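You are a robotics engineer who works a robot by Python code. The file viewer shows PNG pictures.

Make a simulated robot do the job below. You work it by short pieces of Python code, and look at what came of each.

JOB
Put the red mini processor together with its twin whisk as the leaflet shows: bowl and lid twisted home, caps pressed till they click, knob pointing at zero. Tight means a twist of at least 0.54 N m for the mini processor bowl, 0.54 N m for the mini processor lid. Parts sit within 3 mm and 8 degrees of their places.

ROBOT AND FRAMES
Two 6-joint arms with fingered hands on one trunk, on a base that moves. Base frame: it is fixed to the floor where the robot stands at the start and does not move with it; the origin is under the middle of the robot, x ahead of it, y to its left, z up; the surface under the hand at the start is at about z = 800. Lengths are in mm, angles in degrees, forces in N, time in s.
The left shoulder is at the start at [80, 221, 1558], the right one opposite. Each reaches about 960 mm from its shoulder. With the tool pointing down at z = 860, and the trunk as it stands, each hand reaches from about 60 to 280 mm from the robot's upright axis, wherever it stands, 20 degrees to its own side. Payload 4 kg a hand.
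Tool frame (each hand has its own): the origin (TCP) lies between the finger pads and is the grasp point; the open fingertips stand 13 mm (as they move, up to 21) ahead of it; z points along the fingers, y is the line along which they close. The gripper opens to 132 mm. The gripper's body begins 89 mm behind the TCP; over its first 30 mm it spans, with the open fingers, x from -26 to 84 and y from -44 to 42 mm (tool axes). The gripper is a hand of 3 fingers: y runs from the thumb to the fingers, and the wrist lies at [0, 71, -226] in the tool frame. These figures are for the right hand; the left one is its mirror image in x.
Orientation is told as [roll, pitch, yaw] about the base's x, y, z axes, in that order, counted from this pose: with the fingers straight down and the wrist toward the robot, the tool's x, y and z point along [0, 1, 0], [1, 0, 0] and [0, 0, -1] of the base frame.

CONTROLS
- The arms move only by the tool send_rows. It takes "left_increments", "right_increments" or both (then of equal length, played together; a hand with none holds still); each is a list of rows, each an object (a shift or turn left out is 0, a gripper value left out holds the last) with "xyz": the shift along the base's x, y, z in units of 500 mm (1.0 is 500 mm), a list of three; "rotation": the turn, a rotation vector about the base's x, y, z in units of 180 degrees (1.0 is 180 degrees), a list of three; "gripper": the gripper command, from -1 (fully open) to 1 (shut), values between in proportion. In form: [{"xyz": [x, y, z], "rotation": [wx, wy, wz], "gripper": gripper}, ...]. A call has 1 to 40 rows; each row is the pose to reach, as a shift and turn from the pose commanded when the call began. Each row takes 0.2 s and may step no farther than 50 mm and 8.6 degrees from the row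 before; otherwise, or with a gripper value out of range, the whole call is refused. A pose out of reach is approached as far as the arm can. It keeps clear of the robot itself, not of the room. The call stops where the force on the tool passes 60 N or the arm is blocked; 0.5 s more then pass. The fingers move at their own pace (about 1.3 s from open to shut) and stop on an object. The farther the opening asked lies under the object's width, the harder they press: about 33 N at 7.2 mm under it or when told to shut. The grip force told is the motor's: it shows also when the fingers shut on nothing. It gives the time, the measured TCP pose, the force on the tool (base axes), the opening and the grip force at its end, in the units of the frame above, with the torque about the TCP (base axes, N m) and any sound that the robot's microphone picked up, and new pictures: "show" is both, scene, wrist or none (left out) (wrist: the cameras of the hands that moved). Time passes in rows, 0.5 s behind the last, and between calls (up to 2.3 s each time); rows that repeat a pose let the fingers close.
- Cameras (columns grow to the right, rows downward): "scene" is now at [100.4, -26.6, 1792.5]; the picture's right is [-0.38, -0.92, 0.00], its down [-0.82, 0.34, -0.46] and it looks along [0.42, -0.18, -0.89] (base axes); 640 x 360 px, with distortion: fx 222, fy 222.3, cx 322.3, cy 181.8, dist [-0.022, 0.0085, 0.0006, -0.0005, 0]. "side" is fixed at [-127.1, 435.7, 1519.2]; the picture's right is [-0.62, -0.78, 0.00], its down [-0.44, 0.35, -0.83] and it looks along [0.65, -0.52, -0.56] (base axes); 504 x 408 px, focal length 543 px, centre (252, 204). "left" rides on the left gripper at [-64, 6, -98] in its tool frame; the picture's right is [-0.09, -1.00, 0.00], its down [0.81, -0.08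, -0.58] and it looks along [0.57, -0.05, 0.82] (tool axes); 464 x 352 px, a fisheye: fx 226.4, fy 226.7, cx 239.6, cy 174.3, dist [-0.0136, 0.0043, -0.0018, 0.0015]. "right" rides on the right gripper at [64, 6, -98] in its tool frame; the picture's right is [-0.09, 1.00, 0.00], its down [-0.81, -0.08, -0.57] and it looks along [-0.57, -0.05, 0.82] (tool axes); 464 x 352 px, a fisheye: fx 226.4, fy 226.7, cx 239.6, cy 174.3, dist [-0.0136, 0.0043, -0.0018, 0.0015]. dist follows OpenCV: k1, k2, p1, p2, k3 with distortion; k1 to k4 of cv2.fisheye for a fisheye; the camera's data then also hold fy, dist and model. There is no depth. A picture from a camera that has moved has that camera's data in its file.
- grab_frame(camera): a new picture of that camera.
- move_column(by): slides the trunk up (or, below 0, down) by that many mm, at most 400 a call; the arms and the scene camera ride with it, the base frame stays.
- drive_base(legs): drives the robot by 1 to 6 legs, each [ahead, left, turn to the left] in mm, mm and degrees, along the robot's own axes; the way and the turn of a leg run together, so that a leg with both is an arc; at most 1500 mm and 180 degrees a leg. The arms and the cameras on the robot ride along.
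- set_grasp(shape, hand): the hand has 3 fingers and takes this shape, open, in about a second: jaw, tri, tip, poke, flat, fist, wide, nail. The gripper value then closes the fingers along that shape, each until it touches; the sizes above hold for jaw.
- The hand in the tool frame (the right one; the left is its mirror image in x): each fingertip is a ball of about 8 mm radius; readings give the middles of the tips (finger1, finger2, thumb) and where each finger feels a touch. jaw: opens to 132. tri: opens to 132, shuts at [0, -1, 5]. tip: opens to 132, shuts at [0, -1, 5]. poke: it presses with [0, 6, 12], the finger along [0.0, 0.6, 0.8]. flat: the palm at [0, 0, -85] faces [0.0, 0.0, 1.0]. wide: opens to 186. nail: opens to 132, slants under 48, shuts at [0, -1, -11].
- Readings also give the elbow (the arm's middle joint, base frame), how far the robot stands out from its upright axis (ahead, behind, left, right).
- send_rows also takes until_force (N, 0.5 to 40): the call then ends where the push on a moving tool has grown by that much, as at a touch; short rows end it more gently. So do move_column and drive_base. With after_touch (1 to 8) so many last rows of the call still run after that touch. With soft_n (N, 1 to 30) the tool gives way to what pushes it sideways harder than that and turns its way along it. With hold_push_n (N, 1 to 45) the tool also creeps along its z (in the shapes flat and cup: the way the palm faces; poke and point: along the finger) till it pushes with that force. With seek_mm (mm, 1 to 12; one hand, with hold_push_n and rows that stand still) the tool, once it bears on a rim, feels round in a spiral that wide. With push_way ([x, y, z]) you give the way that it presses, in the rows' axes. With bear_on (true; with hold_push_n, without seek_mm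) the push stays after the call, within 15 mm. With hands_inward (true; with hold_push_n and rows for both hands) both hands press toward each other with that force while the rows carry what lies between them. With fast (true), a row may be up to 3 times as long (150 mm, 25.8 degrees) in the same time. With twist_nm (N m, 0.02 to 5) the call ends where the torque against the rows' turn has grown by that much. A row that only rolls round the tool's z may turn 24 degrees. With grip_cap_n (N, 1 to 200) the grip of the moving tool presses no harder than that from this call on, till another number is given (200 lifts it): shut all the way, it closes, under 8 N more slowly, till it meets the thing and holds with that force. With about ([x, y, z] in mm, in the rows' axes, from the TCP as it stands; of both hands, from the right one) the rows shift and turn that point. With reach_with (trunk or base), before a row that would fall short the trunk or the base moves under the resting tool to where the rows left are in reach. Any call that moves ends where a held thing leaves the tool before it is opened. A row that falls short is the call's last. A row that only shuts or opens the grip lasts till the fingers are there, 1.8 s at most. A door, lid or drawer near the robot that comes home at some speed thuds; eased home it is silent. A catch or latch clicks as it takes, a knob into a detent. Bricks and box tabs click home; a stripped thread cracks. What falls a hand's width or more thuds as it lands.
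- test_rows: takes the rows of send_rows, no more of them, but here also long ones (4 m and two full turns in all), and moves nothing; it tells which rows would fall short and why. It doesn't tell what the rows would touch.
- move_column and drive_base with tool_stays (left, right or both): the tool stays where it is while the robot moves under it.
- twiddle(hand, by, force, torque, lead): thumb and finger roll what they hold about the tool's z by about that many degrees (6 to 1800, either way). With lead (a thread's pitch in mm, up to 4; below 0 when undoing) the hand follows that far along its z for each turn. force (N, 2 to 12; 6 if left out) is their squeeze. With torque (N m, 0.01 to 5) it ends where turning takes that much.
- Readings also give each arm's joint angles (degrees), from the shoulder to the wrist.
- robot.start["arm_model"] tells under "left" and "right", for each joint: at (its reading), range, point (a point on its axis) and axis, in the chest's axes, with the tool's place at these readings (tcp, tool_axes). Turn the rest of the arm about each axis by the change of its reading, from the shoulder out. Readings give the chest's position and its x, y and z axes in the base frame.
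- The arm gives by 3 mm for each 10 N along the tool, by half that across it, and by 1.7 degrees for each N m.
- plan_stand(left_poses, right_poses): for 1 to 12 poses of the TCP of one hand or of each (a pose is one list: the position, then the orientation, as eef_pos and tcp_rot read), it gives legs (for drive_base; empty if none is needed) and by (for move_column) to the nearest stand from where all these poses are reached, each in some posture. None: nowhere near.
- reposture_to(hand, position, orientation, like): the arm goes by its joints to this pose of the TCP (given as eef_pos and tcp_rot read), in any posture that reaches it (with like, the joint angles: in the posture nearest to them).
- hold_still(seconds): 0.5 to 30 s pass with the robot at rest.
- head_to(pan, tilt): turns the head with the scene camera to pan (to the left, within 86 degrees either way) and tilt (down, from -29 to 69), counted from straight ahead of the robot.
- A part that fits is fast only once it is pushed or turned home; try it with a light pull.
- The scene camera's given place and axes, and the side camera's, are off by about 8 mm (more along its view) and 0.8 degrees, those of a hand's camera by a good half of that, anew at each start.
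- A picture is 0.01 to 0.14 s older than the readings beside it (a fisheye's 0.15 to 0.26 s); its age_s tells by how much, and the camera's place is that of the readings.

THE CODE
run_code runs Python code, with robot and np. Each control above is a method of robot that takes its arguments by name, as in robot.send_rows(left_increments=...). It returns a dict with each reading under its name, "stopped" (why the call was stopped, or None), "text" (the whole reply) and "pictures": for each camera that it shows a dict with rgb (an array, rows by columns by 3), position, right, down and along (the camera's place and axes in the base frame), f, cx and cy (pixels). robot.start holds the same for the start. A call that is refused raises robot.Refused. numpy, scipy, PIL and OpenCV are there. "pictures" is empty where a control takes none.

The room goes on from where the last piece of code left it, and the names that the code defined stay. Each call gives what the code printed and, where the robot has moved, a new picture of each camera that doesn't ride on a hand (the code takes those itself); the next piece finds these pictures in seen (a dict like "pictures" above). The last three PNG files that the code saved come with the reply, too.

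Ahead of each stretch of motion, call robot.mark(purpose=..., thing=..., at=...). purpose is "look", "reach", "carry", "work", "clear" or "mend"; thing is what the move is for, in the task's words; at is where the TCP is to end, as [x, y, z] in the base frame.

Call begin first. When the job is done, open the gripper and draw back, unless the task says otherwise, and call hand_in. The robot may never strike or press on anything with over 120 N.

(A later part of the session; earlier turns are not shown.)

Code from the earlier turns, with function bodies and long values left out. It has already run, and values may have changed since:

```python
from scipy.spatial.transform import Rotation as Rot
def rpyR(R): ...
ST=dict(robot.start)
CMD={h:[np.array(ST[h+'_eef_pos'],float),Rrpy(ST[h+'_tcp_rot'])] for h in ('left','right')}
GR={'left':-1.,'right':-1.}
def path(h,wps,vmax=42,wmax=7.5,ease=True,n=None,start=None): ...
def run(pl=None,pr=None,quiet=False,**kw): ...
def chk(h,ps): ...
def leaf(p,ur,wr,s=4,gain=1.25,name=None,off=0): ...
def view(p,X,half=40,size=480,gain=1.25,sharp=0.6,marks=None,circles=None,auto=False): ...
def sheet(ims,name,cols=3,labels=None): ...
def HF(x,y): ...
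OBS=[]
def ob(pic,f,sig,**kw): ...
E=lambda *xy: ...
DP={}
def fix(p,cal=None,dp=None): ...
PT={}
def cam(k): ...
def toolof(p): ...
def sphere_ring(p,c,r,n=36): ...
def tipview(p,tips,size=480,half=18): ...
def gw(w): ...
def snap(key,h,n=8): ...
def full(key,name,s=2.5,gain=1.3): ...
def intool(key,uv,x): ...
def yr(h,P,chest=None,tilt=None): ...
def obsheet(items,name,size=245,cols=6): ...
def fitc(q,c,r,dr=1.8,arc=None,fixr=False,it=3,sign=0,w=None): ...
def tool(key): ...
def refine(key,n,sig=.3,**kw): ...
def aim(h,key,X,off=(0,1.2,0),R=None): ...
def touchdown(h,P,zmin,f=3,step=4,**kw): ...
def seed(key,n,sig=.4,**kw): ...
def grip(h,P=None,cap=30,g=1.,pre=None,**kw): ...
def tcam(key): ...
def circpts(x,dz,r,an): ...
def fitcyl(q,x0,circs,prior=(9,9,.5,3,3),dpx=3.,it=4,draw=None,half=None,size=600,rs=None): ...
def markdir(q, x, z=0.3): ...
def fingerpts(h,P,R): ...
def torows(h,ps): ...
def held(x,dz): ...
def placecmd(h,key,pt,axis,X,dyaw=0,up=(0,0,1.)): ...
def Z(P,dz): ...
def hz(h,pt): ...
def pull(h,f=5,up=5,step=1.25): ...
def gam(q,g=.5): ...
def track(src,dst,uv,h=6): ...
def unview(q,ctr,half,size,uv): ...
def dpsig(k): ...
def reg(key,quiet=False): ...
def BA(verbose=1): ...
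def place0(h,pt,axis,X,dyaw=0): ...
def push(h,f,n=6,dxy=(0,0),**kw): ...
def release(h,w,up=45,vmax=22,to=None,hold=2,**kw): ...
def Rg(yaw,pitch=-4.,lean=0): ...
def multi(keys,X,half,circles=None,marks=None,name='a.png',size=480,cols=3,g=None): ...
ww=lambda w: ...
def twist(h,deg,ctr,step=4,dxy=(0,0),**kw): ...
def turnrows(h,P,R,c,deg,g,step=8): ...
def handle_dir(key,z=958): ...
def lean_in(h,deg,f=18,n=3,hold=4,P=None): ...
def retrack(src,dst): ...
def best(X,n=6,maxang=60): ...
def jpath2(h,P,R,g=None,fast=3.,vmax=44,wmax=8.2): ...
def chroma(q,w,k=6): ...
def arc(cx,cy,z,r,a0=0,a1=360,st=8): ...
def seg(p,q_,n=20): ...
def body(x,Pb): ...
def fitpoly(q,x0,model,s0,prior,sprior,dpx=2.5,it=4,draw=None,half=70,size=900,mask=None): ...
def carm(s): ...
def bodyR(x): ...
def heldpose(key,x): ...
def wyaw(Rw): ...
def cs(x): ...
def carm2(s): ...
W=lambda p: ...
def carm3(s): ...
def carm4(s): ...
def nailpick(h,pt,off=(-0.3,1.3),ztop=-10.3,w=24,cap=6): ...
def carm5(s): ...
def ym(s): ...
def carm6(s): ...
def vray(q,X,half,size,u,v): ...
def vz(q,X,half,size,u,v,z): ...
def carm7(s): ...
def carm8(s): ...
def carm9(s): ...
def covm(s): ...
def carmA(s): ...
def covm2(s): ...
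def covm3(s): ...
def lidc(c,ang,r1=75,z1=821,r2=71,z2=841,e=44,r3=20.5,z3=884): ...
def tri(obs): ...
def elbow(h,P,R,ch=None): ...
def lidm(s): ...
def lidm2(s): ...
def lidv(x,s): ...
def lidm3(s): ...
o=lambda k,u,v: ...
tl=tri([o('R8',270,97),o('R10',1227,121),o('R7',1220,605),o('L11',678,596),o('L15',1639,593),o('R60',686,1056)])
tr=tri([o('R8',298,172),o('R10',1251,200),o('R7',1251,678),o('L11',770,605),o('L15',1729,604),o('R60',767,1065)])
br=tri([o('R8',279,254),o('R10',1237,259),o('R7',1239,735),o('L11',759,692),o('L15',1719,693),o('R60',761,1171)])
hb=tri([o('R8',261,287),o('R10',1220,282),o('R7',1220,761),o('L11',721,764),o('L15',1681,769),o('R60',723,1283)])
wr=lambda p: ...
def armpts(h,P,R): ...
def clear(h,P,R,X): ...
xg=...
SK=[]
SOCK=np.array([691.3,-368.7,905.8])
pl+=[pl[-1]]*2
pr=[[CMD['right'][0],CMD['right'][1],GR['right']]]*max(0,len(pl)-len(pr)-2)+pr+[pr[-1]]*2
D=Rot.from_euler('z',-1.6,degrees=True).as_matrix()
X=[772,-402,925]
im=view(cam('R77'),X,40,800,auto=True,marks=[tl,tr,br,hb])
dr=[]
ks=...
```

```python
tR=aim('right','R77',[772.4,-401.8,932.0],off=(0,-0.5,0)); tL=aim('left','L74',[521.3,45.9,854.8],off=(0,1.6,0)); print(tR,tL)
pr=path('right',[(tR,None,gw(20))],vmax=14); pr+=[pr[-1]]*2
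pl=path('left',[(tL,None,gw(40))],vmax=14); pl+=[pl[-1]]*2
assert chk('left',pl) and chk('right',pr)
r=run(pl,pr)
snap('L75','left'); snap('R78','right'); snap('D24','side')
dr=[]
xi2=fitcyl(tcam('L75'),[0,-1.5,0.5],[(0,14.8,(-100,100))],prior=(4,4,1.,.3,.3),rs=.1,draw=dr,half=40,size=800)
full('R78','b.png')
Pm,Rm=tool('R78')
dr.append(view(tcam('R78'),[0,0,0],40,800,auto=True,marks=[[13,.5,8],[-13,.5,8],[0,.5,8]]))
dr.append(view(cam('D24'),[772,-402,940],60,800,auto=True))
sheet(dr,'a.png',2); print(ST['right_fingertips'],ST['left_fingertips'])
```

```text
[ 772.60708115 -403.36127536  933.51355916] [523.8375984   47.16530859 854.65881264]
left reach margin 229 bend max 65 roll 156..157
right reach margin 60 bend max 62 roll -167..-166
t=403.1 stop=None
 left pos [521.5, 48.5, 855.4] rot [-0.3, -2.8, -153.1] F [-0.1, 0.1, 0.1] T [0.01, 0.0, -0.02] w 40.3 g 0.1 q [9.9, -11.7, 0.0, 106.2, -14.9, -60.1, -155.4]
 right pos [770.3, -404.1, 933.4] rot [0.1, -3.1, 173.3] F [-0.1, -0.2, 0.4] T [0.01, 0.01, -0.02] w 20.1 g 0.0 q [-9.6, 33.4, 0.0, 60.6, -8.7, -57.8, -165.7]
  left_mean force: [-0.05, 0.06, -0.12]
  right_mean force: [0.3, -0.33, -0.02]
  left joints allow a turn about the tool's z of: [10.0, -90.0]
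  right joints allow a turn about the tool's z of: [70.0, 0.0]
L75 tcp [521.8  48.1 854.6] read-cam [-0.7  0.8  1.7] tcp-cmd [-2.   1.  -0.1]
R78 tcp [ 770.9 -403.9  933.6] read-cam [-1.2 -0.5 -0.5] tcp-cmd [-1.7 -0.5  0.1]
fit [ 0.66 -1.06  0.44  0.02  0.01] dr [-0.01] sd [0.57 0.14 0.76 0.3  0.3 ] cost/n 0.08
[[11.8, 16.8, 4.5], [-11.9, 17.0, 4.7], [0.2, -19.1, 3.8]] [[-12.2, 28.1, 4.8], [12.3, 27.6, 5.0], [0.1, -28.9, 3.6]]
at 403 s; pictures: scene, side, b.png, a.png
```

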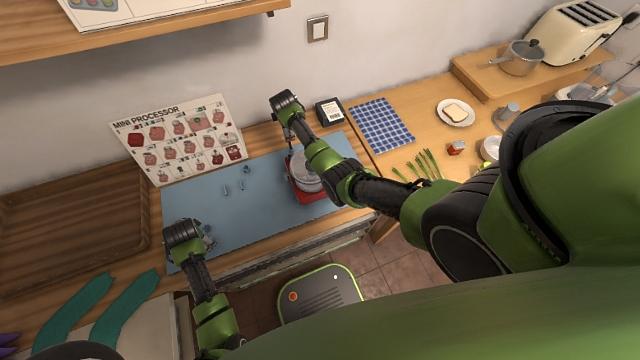

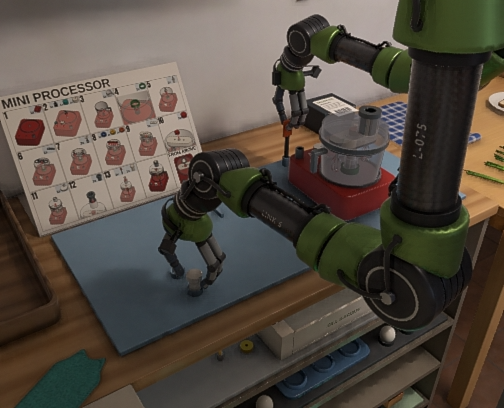

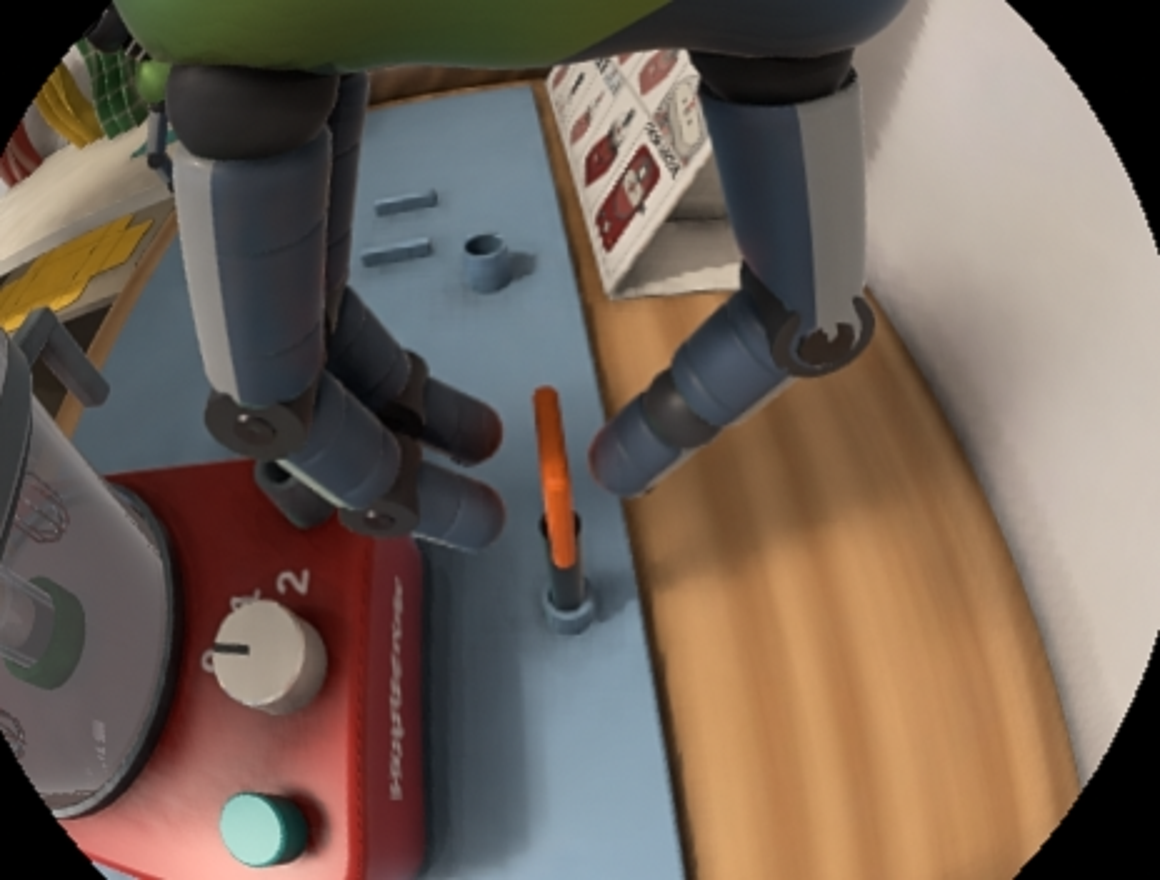

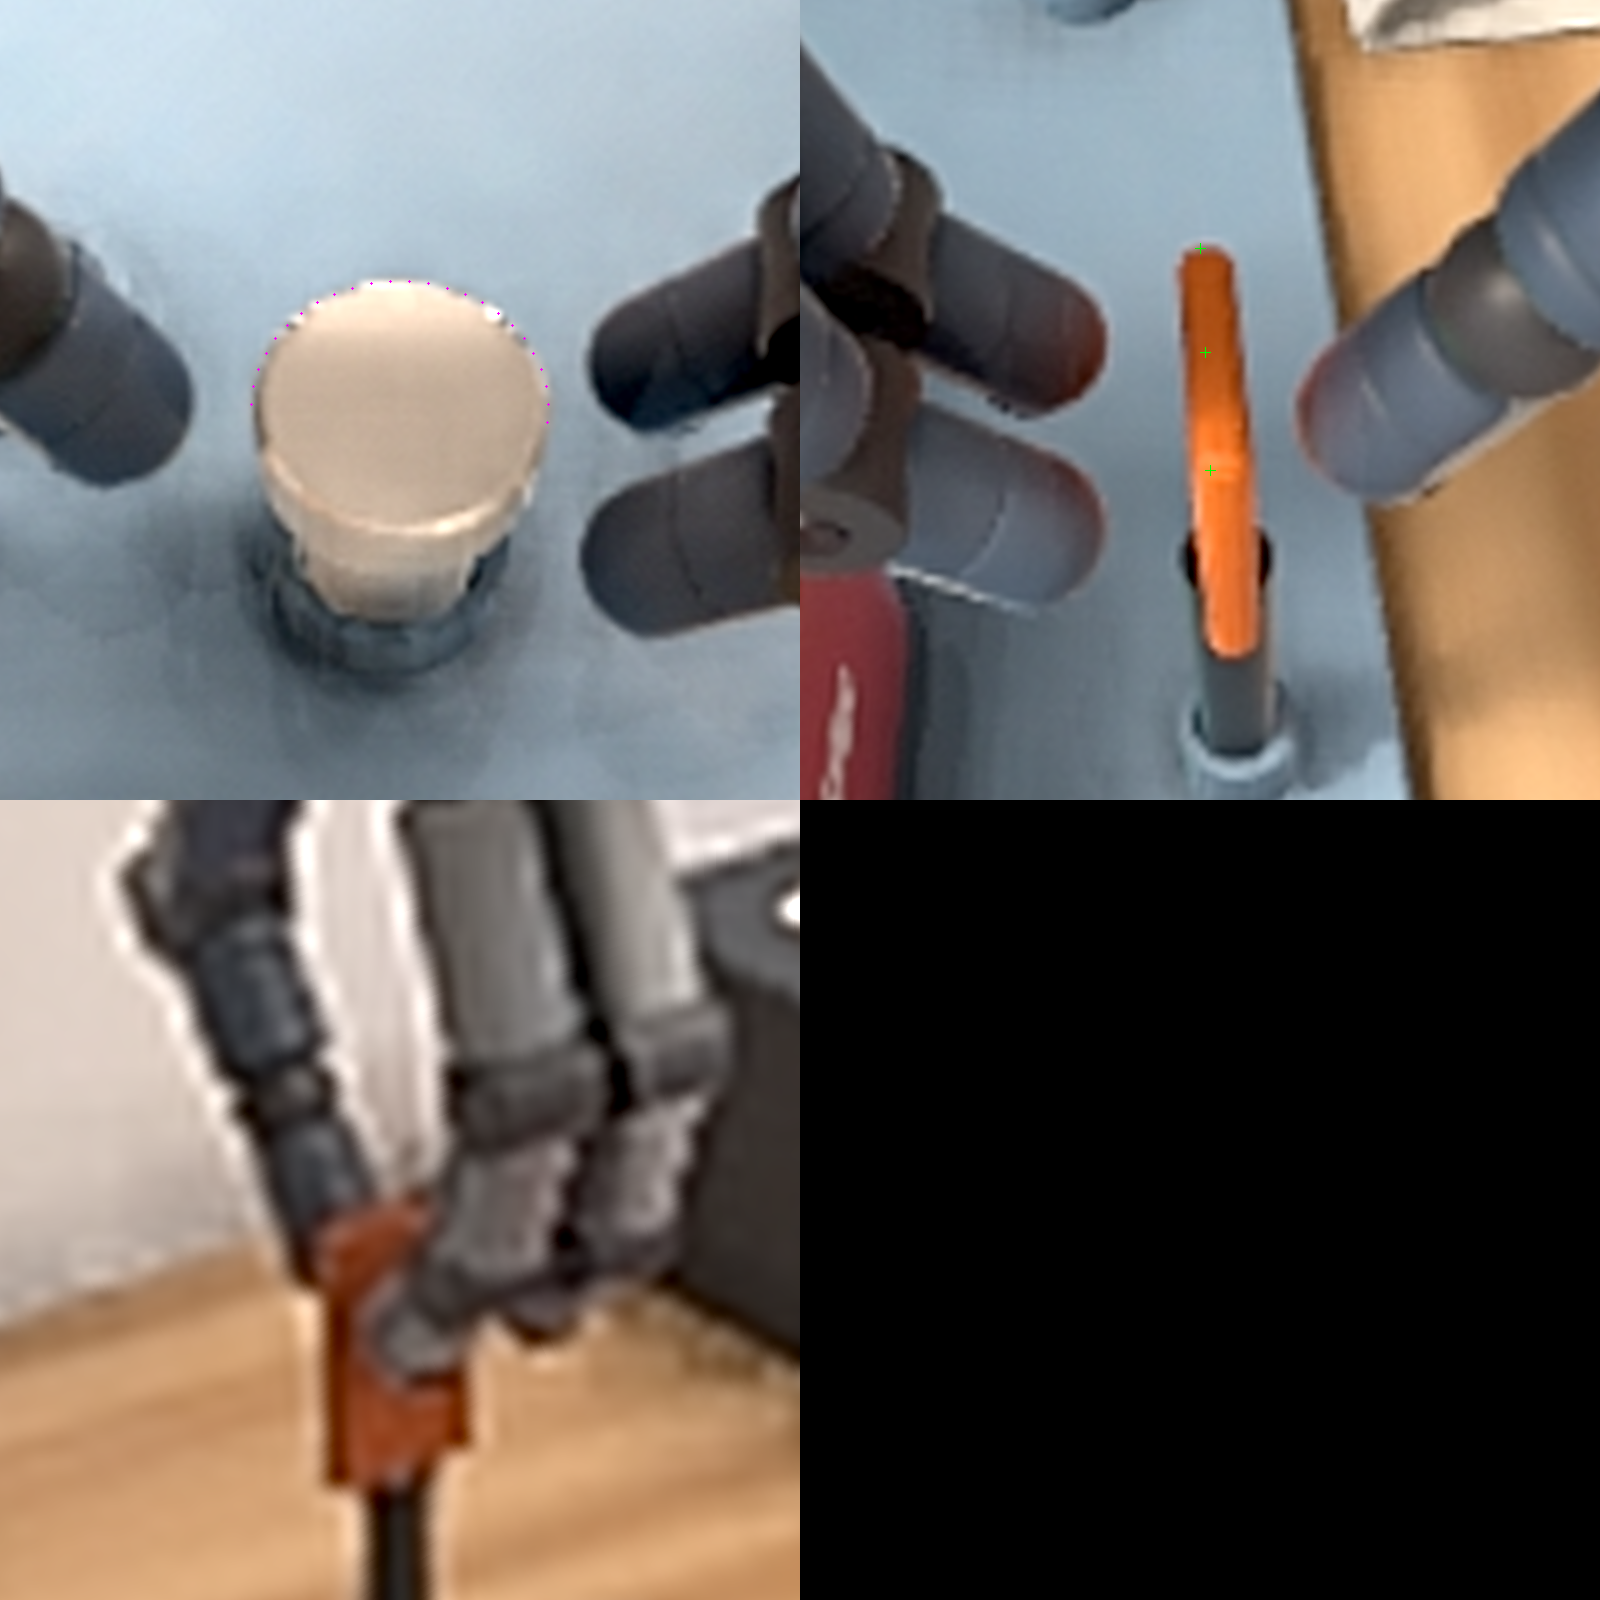

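```python
Pl,Rl=CMD['left']; Pr,Rr=CMD['right']
r=run([[Pl,Rl,1.]]*2,[[Pr+[.2,.3,0],Rr,1.]]*2,grip_cap_n=9)
print(ST['right_fingertips'],ST['left_fingertips'])
snap('L76','left'); snap('R79','right')
dr=[]
xi2=fitcyl(tcam('L76'),[0,-1.5,0.5],[(0,14.8,(-70,70))],prior=(4,4,1.,.3,.3),rs=.1,draw=dr,half=40,size=800)
dr.append(view(tcam('R79'),[0,0,-10],40,800,auto=True,marks=[[13,.5,8],[-13,.5,8],[0,.5,8]]))
sheet(dr,'a.png',2)
```

```text
t=405.0 stop=None
 left pos [521.5, 48.6, 855.5] rot [-0.3, -2.8, -153.1] F [-0.4, -0.4, -0.1] T [-0.02, 0.01, 0.01] w 23.1 g 8.8 q [9.9, -11.7, 0.0, 106.2, -14.9, -60.1, -155.3]
 right pos [771.7, -402.3, 933.9] rot [0.1, -3.1, 173.4] F [0.0, 0.1, -0.4] T [0.0, 0.0, 0.01] w 3.1 g 9.2 q [-9.7, 33.4, 0.0, 60.5, -8.8, -57.7, -165.7]
  left_touch: [[-7.2, 14.7, 4.7], [8.8, 14.0, 4.5], [-0.2, -12.7, 3.0]]
  right_touch: [[12.3, 2.7, 5.9], [-12.3, 3.2, 5.5], [0.5, -2.4, 5.3]]
  left joints allow a turn about the tool's z of: [10.0, -90.0]
  right joints allow a turn about the tool's z of: [70.0, 0.0]
[[12.8, 9.1, 5.1], [-11.6, 9.1, 4.7], [-0.1, -10.1, 2.9]] [[-12.3, 19.2, 4.6], [12.2, 20.5, 6.0], [0.1, -19.0, 3.1]]
L76 tcp [521.8  48.2 854.7] read-cam [-0.6  0.9  1.6] tcp-cmd [-2.  1.  0.]
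R79 tcp [ 772.3 -403.   933.5] read-cam [-1.3  1.5  0.9] tcp-cmd [-0.5  0.  -0.1]
fit [ 1.33 -1.46  0.24 -0.01 -0.01] dr [-0.02] sd [0.73 0.19 0.92 0.3  0.3 ] cost/n 0.12
at 405 s; pictures: scene, side, a.png
```

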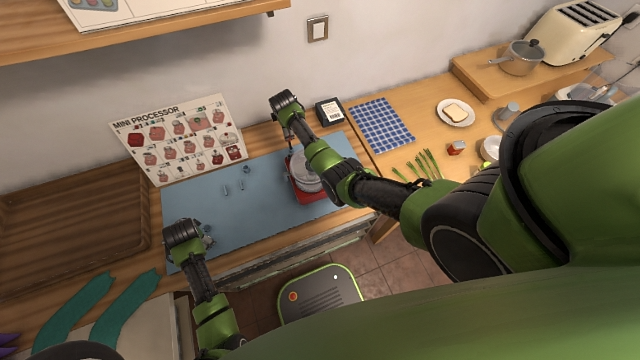

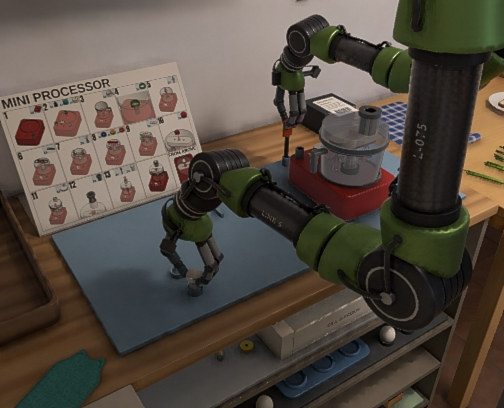

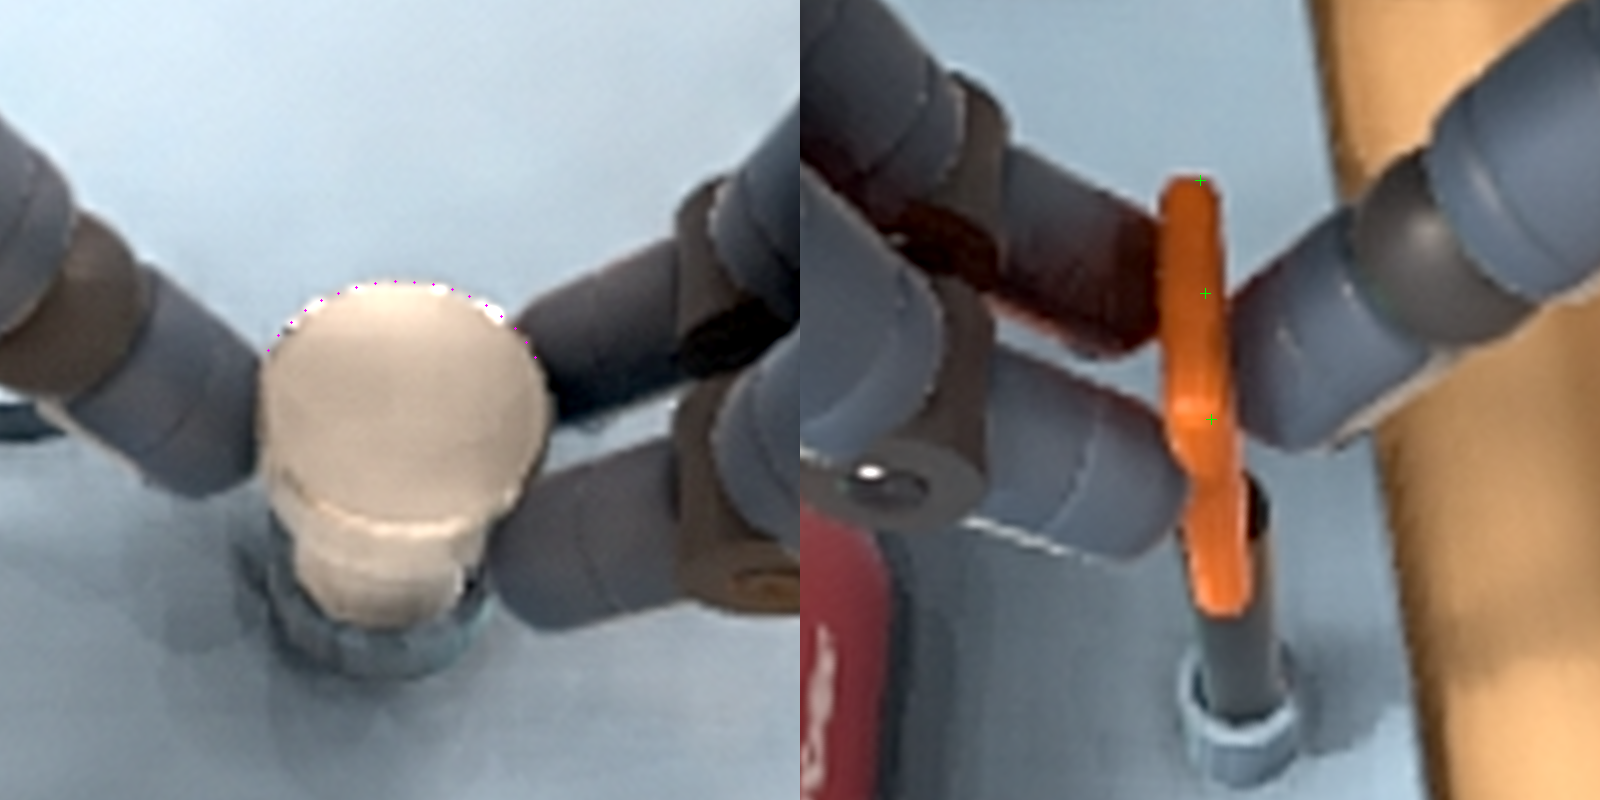

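```python
robot.mark(purpose='carry',thing='spatula',at=[692,-369,1040])
Pl,Rl=CMD['left']; Pr,Rr=CMD['right']
pr=[[Z(Pr,d),Rr,1.] for d in (5,13,24)]
pr+=path('right',[(Z(Pr,55),None,None),((760,-396,1025),None,None),((722,-380,1043),None,None),((692.3,-369,1040),Rg(173.4,-3),None)],vmax=30,start=(Z(Pr,24),Rr)); pr+=[pr[-1]]*2
pl=[[Z(Pl,d),Rl,1.] for d in (5,13,24)]
pl+=path('left',[((524,30,930),Rg(205,-3),None),((528,-50,1020),Rg(198,-3),None),((531,-140,1080),Rg(190,-3),None)],vmax=36,start=(Z(Pl,24),Rl)); pl+=[pl[-1]]*2
assert chk('left',pl) and chk('right',pr)
print(len(pl),len(pr),np.linalg.norm(wr(pl[-1])-wr(pr[-1])))
r=run(pl,pr)
snap('L77','left'); snap('R80','right'); snap('D25','side'); snap('S28','scene')
full('L77','a.png'); full('R80','b.png')
```

```text
left reach margin 233 bend max 102 roll 156..158
right reach margin 62 bend max 82 roll -167..-165
15 12 269.03219300680365
t=408.3 stop=None
 left pos [530.5, -140.1, 1080.2] rot [-0.1, -2.8, -170.0] F [-0.2, -0.3, -0.1] T [0.03, 0.03, 0.0] w 23.0 g 9.2 q [-20.2, 4.0, 0.0, 130.1, -20.5, -101.2, -155.7]
 right pos [692.2, -368.8, 1039.4] rot [0.1, -3.1, 173.4] F [-0.9, -0.3, -0.3] T [-0.01, -0.02, 0.0] w 3.1 g 8.8 q [-14.4, 24.0, 0.0, 93.8, -10.3, -82.0, -165.1]
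  left_mean force: [0.15, -0.14, 0.1]
  left_touch: [[-7.9, 14.7, 5.2], [9.5, 13.8, 4.6], [0.8, -12.8, 4.2]]
  right_mean force: [0.15, -0.25, 0.16]
  right_touch: [[12.0, 3.0, 5.7], [-11.4, 3.1, 3.3], [0.0, -2.7, 3.7]]
  left joints allow a turn about the tool's z of: [20.0, -30.0]
  right joints allow a turn about the tool's z of: [80.0, 0.0]
L77 tcp [ 530.7 -139.2 1080.1] read-cam [-0.4 -1.8  0.2] tcp-cmd [-0.3  0.8  0.1]
R80 tcp [ 692.5 -369.5 1038.5] read-cam [-0.5  1.4  1.7] tcp-cmd [ 0.2 -0.5 -1.5]
at 408 s; pictures: scene, side, a.png, b.png
```

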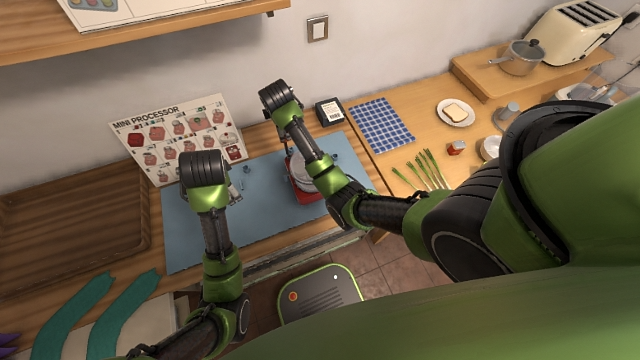

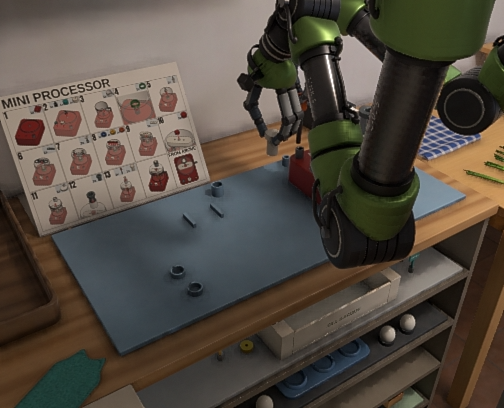

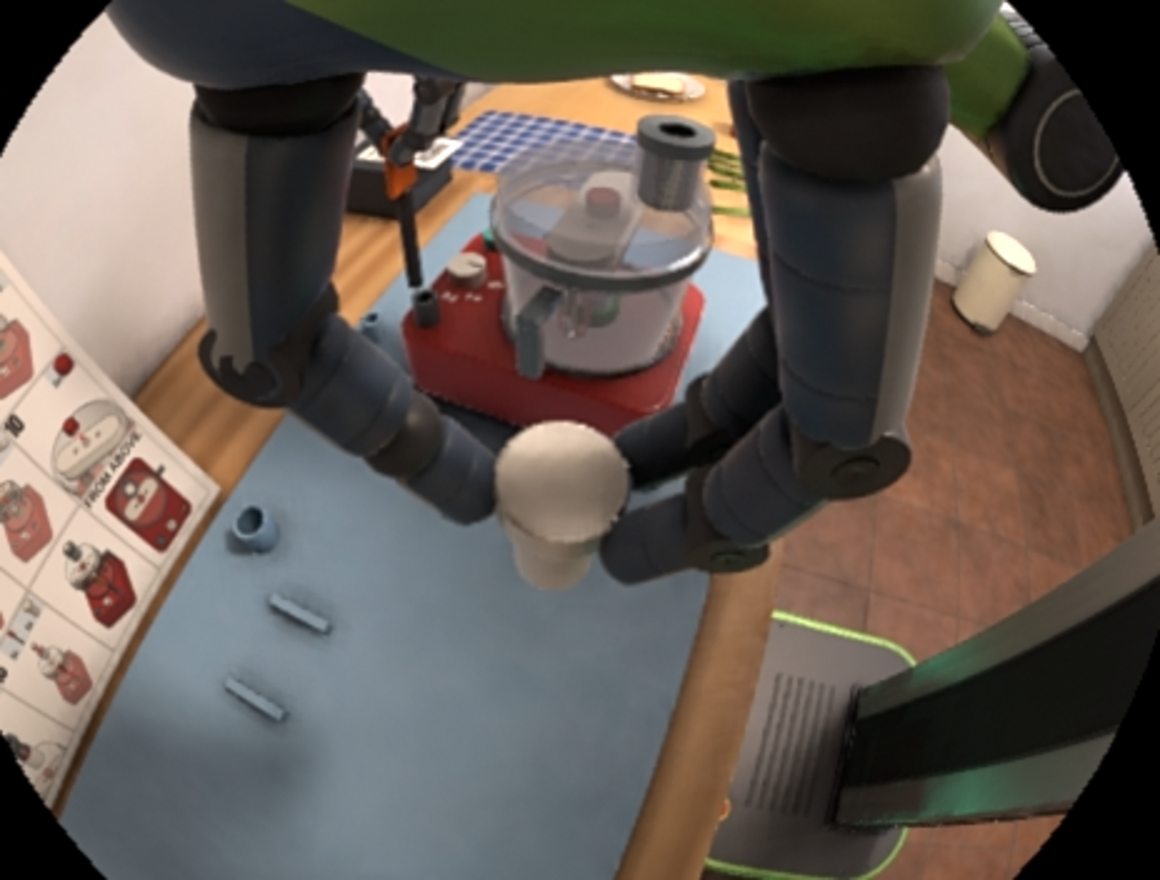

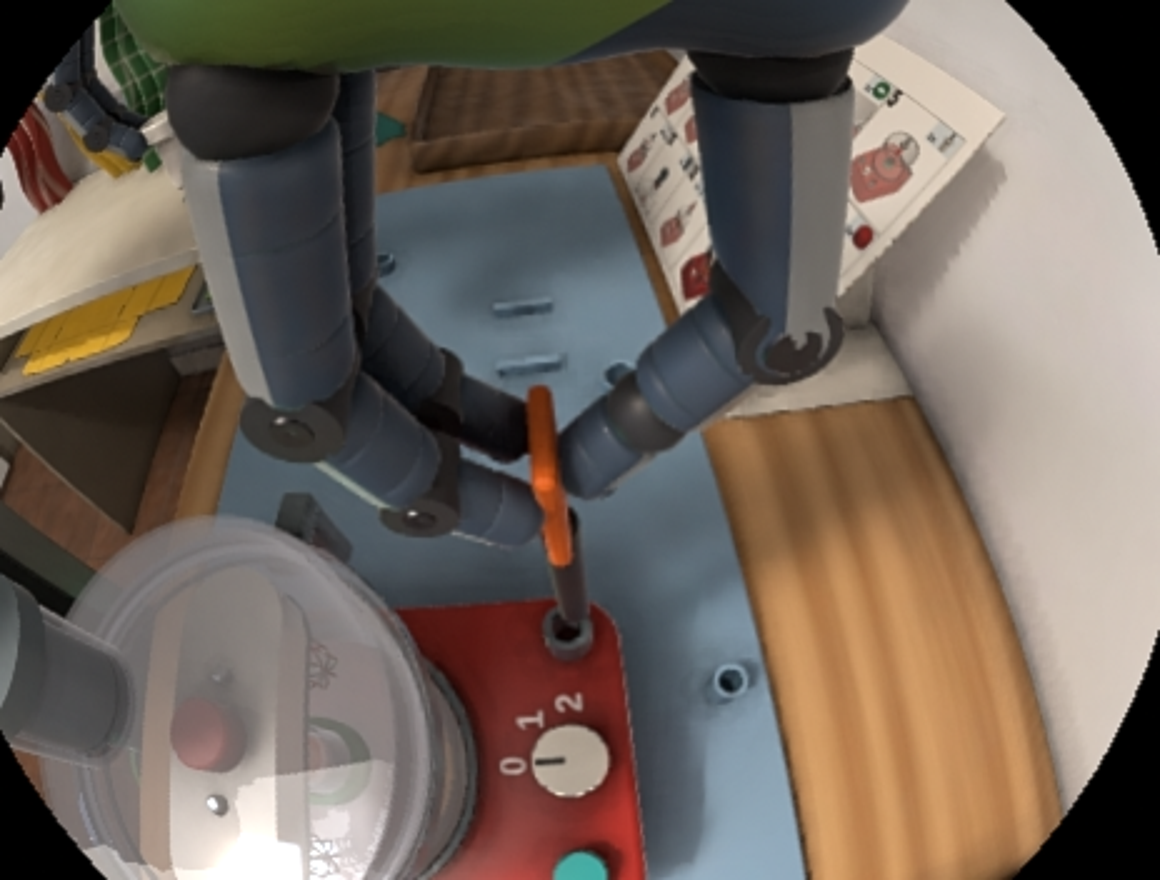

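```python
ob('R80',HF,.6,d0=(513,766),d2=(569,703),knobP=(570,761),sock2=(568,632),spH=(731,681),redP=(203,734))
reg('R80')
ob('L77',HF,.7,sock2=(423,298),knobP=(465,263),redP=(602,194))
reg('L77')
X=[692,-368.5,915]
ims=[view(cam('R80'),X,30,900,auto=True,circles=[(SOCK[0],SOCK[1],SOCK[2],6.3),(SOCK[0],SOCK[1],SOCK[2],10)]),view(cam('L77'),X,30,900,auto=True,circles=[(SOCK[0],SOCK[1],SOCK[2],6.3),(SOCK[0],SOCK[1],SOCK[2],10)]),
     view(cam('R80'),[692,-368.5,990],45,900,auto=True),view(cam('L77'),[692,-368.5,980],90,900,auto=True)]
sheet(ims,'a.png',2)
```

```text
R80 dp [-0.24  1.    1.39  0.06  0.04 -0.02] {'d0': (-0.7, -0.0), 'd2': (-0.5, 0.1), 'knobP': (-0.6, 0.2), 'sock2': (0.3, 2.0), 'spH': (1.2, -1.4), 'redP': (1.4, 0.1)}
L77 dp [-0.11 -0.04  0.01  0.   -0.   -0.03] {'sock2': (0.0, 0.9), 'knobP': (0.2, -0.5), 'redP': (-0.4, -0.3)}
at 408 s; pictures: a.png
```

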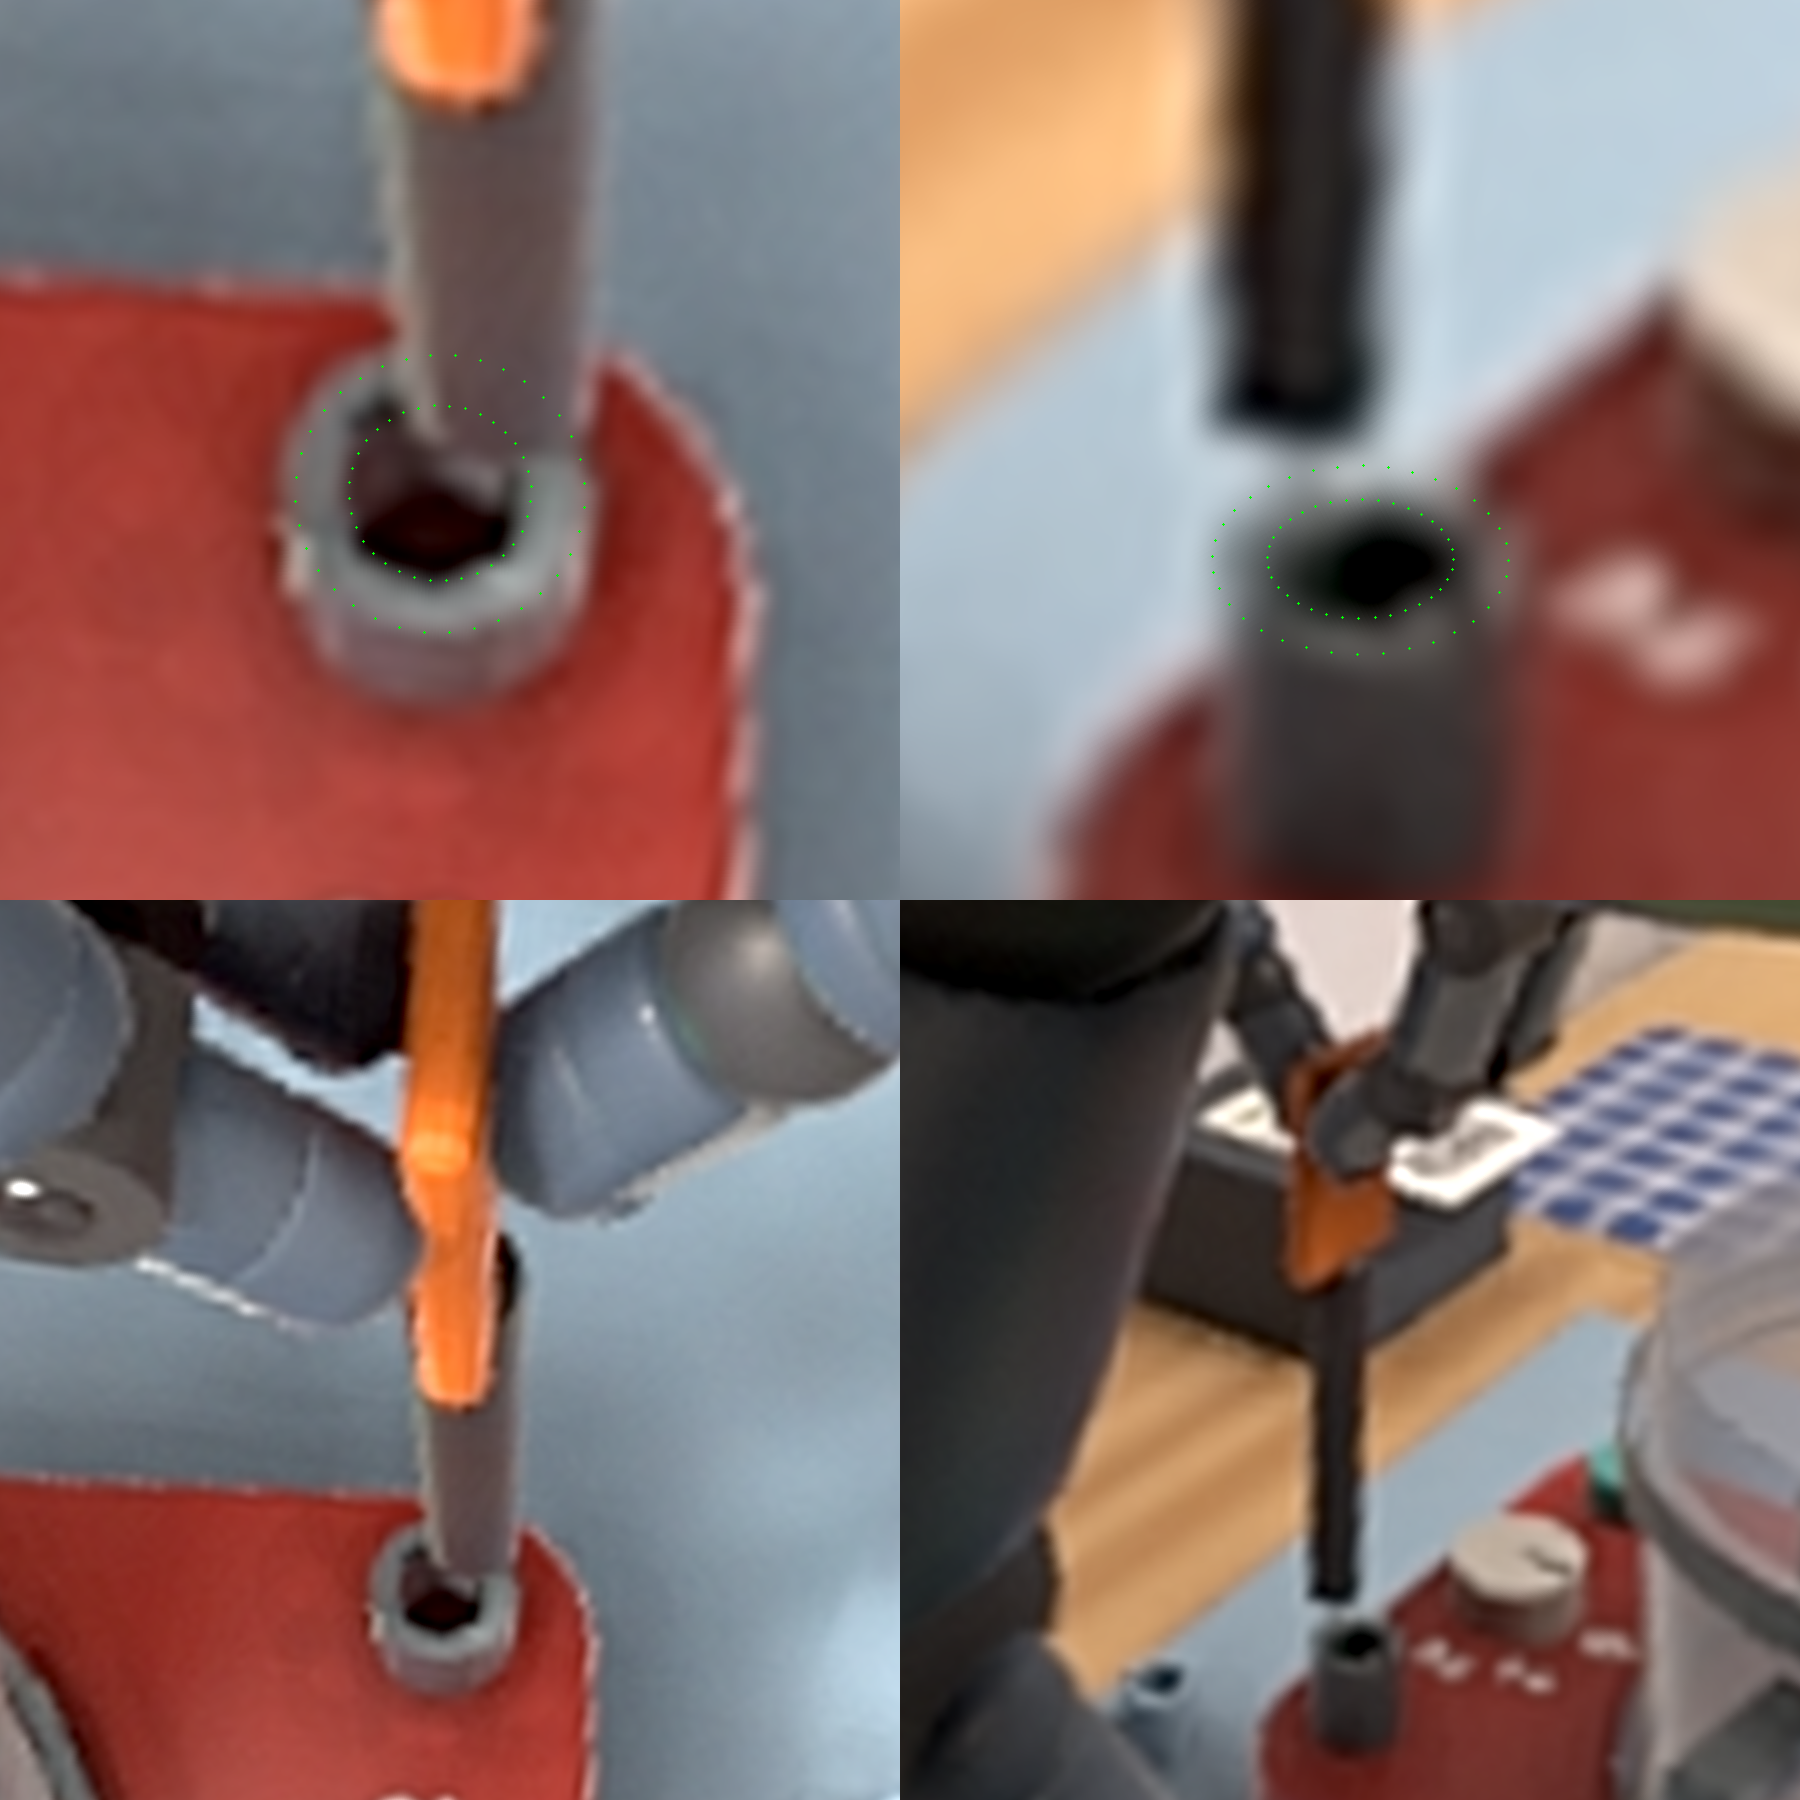

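```python
ft=tri([('R80',X,30,900,500,382),('L77',X,30,900,397,392)]); sk=tri([('R80',X,30,900,434,483),('L77',X,30,900,468,562)])
print('foot',ft.round(1),'sock',sk.round(1),(ft-sk).round(1))
print('R80 only',vz(cam('R80'),X,30,900,500,382,917.3).round(1),vz(cam('R80'),X,30,900,434,483,905.8).round(1))
print('L77 only',vz(cam('L77'),X,30,900,397,392,917.3).round(1),vz(cam('L77'),X,30,900,468,562,905.8).round(1))
Pm,Rm=tool('R80'); print(Pm, Rm.T@(ft-Pm))
top=Pm+Rm@np.array([0,0.3,4.5]); a=top-ft; a/=np.linalg.norm(a); print('axis',a.round(3))
```

```text
foot [ 695.1 -366.   920.5] sock [ 690.7 -368.2  906.1] [ 4.4  2.3 14.3]
R80 only [ 695.6 -364.7  917.3] [ 690.9 -368.   905.8]
L77 only [ 696.8 -369.5  917.3] [ 690.7 -368.6  905.8]
[ 692.15228336 -368.39790509 1039.97885741] [ -2.99516098  -9.04622724 119.17269572]
axis [-0.03  -0.021  0.999]
at 408 s; pictures: none, as the robot has not moved
```

```python
s_pt=Rm.T@(ft-Pm); s_ax=Rm.T@a
Pn,Rn=placecmd('right','R80',s_pt,s_ax,[sk[0],sk[1],910.0]); print(Pn,rpyR(Rn))
pr=path('right',[(Pn,Rn,None)],n=3); pr+=[pr[-1]]*2
assert chk('right',pr)
r=run(None,pr)
snap('R81','right'); snap('L78','left')
DP['L78']=DP['L77']
X=[691,-368.3,908]
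ims=[view(cam('R81'),X,30,900,auto=True),view(cam('L78'),X,30,900,auto=True)]
sheet(ims,'a.png',2)
```

```text
[ 691.51460281 -368.77402071 1029.57231412] [  1.38484555  -4.56654483 173.30861134]
right reach margin 162 bend max 82 roll -165..-165
t=409.4 stop=None
 right pos [692.0, -368.6, 1030.5] rot [1.3, -4.1, 173.3] F [0.2, -0.5, 0.6] T [0.0, 0.03, 0.0] w 3.1 g 9.3 q [-14.8, 24.3, 0.0, 91.8, -11.2, -81.9, -165.0]
  left_mean force: [0.06, 0.3, -0.11]
  left_touch: [[-8.1, 14.0, 5.3], [8.5, 13.8, 4.4], [-0.1, -12.3, 4.5]]
  right_mean force: [0.43, -0.12, 0.08]
  right_touch: [[12.1, 2.4, 5.2], [-10.7, 3.1, 3.9], [0.1, -3.4, 4.3]]
  right joints allow a turn about the tool's z of: [80.0, 0.0]
R81 tcp [ 692.1 -368.6 1030.3] read-cam [-0.2  0.1  0.4] tcp-cmd [0.6 0.1 0.7]
L78 tcp [ 530.7 -139.  1080. ] read-cam [-0.5 -1.8  0.1] tcp-cmd [-0.3  1.  -0. ]
at 409 s; pictures: scene, side, a.png
```

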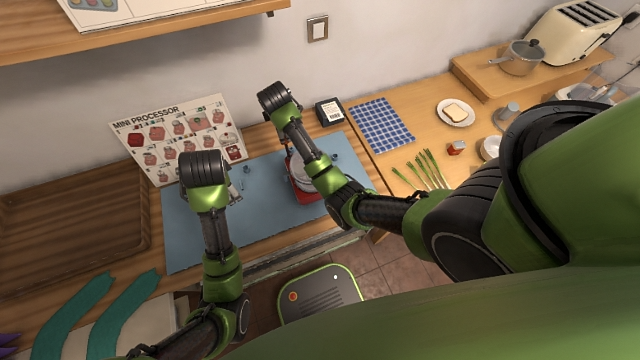

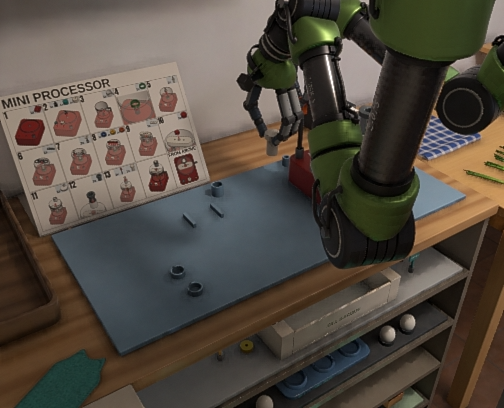

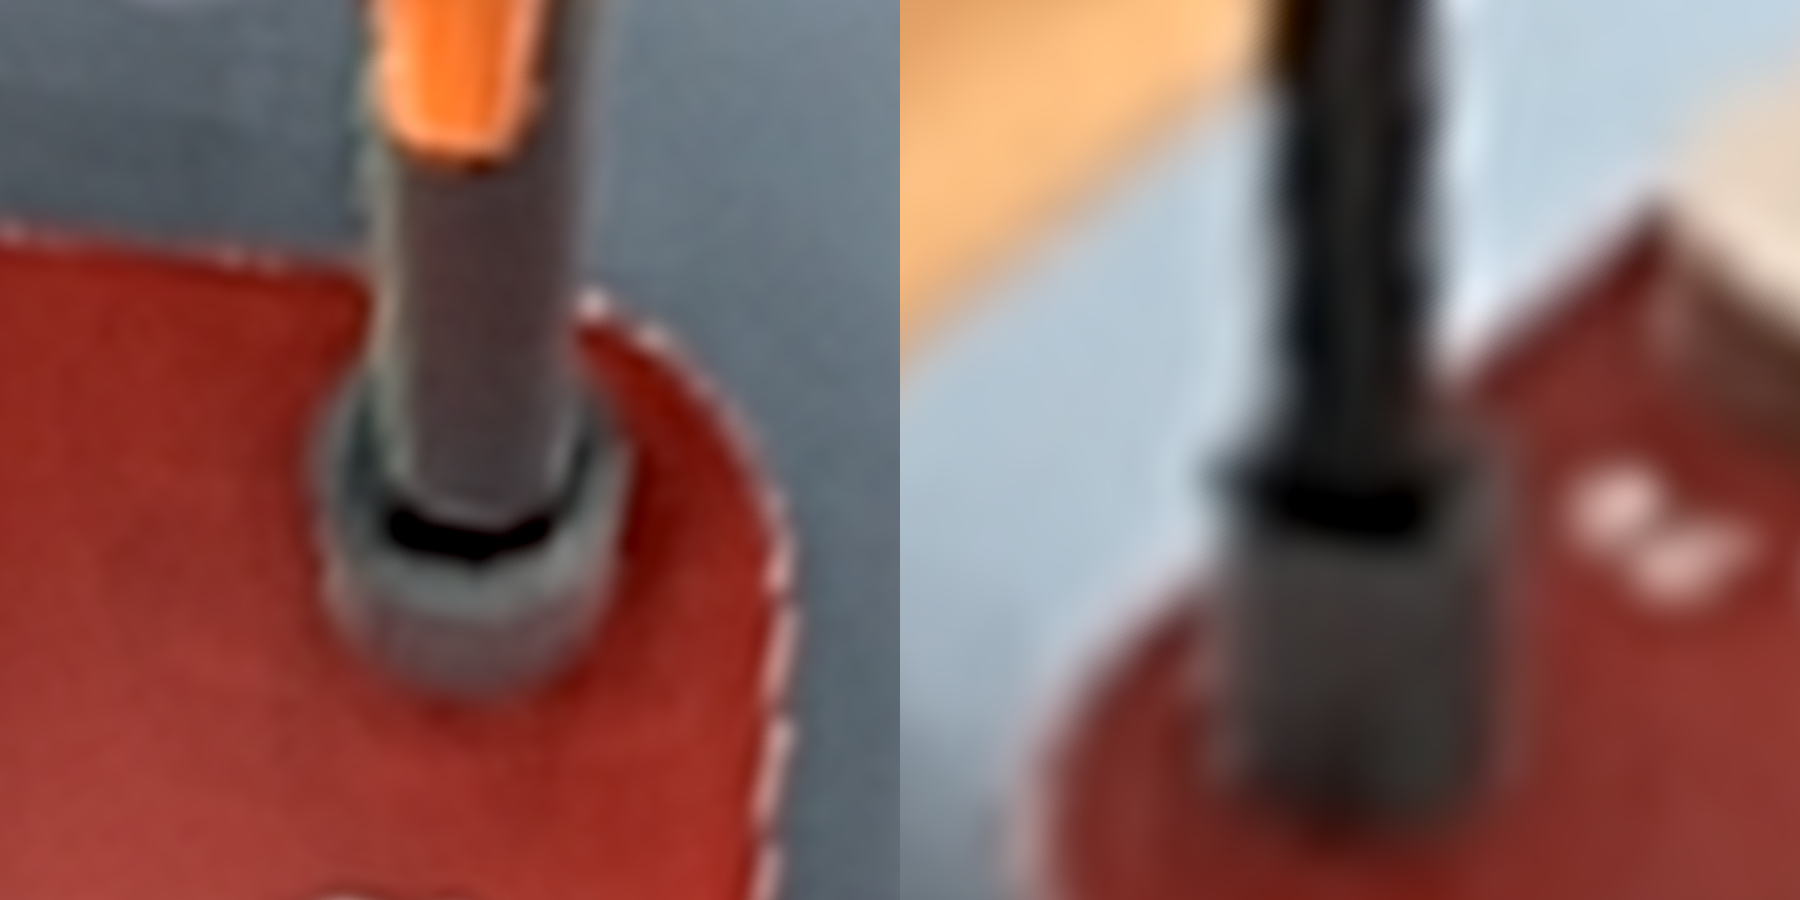

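```python
robot.mark(purpose='carry',thing='spatula (into the socket)',at=[692,-369,1002])
P=CMD['right'][0].copy()
r=touchdown('right',P,995,f=2.5,step=4)
snap('R82','right'); snap('L79','left'); DP['L79']=DP['L77']
X=[691,-368.3,935]
ims=[view(cam('R82'),X,50,900,auto=True),view(cam('L79'),[691,-368.3,945],85,900,auto=True)]
sheet(ims,'a.png',2)
```

```text
t=411.7 stop=stopped in row 9 (right hand): the force on the tool changed by as much as was asked; the commanded pose now lies on the row's line, as far along as the tool got
 right pos [691.5, -369.7, 1003.1] rot [1.3, -4.2, 173.3] F [0.4, -0.4, 0.3] T [0.0, -0.06, 0.02] w 3.4 g 9.1 q [-14.8, 23.1, 0.0, 89.0, -11.4, -78.0, -164.2]
  left_touch: [[-8.4, 14.1, 4.9], [9.1, 13.8, 4.9], [0.3, -12.5, 3.7]]
  right_touch: [[11.6, 3.0, 5.4], [-11.4, 2.9, 3.2], [-0.7, -2.8, 4.0]]
  right joints allow a turn about the tool's z of: [80.0, 0.0]
  stopped in row 9 (right hand): the force on the tool changed by as much as was asked; the commanded pose now lies on the row's line, as far along as the tool got
R82 tcp [ 691.2 -369.2 1002.4] read-cam [ 0.6 -0.9  1.4] tcp-cmd [-0.3  0.5 -0.7]
L79 tcp [ 531.2 -139.1 1079.8] read-cam [-0.5 -1.8  0.2] tcp-cmd [ 0.2  0.9 -0.2]
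at 412 s; pictures: scene, side, a.png
```

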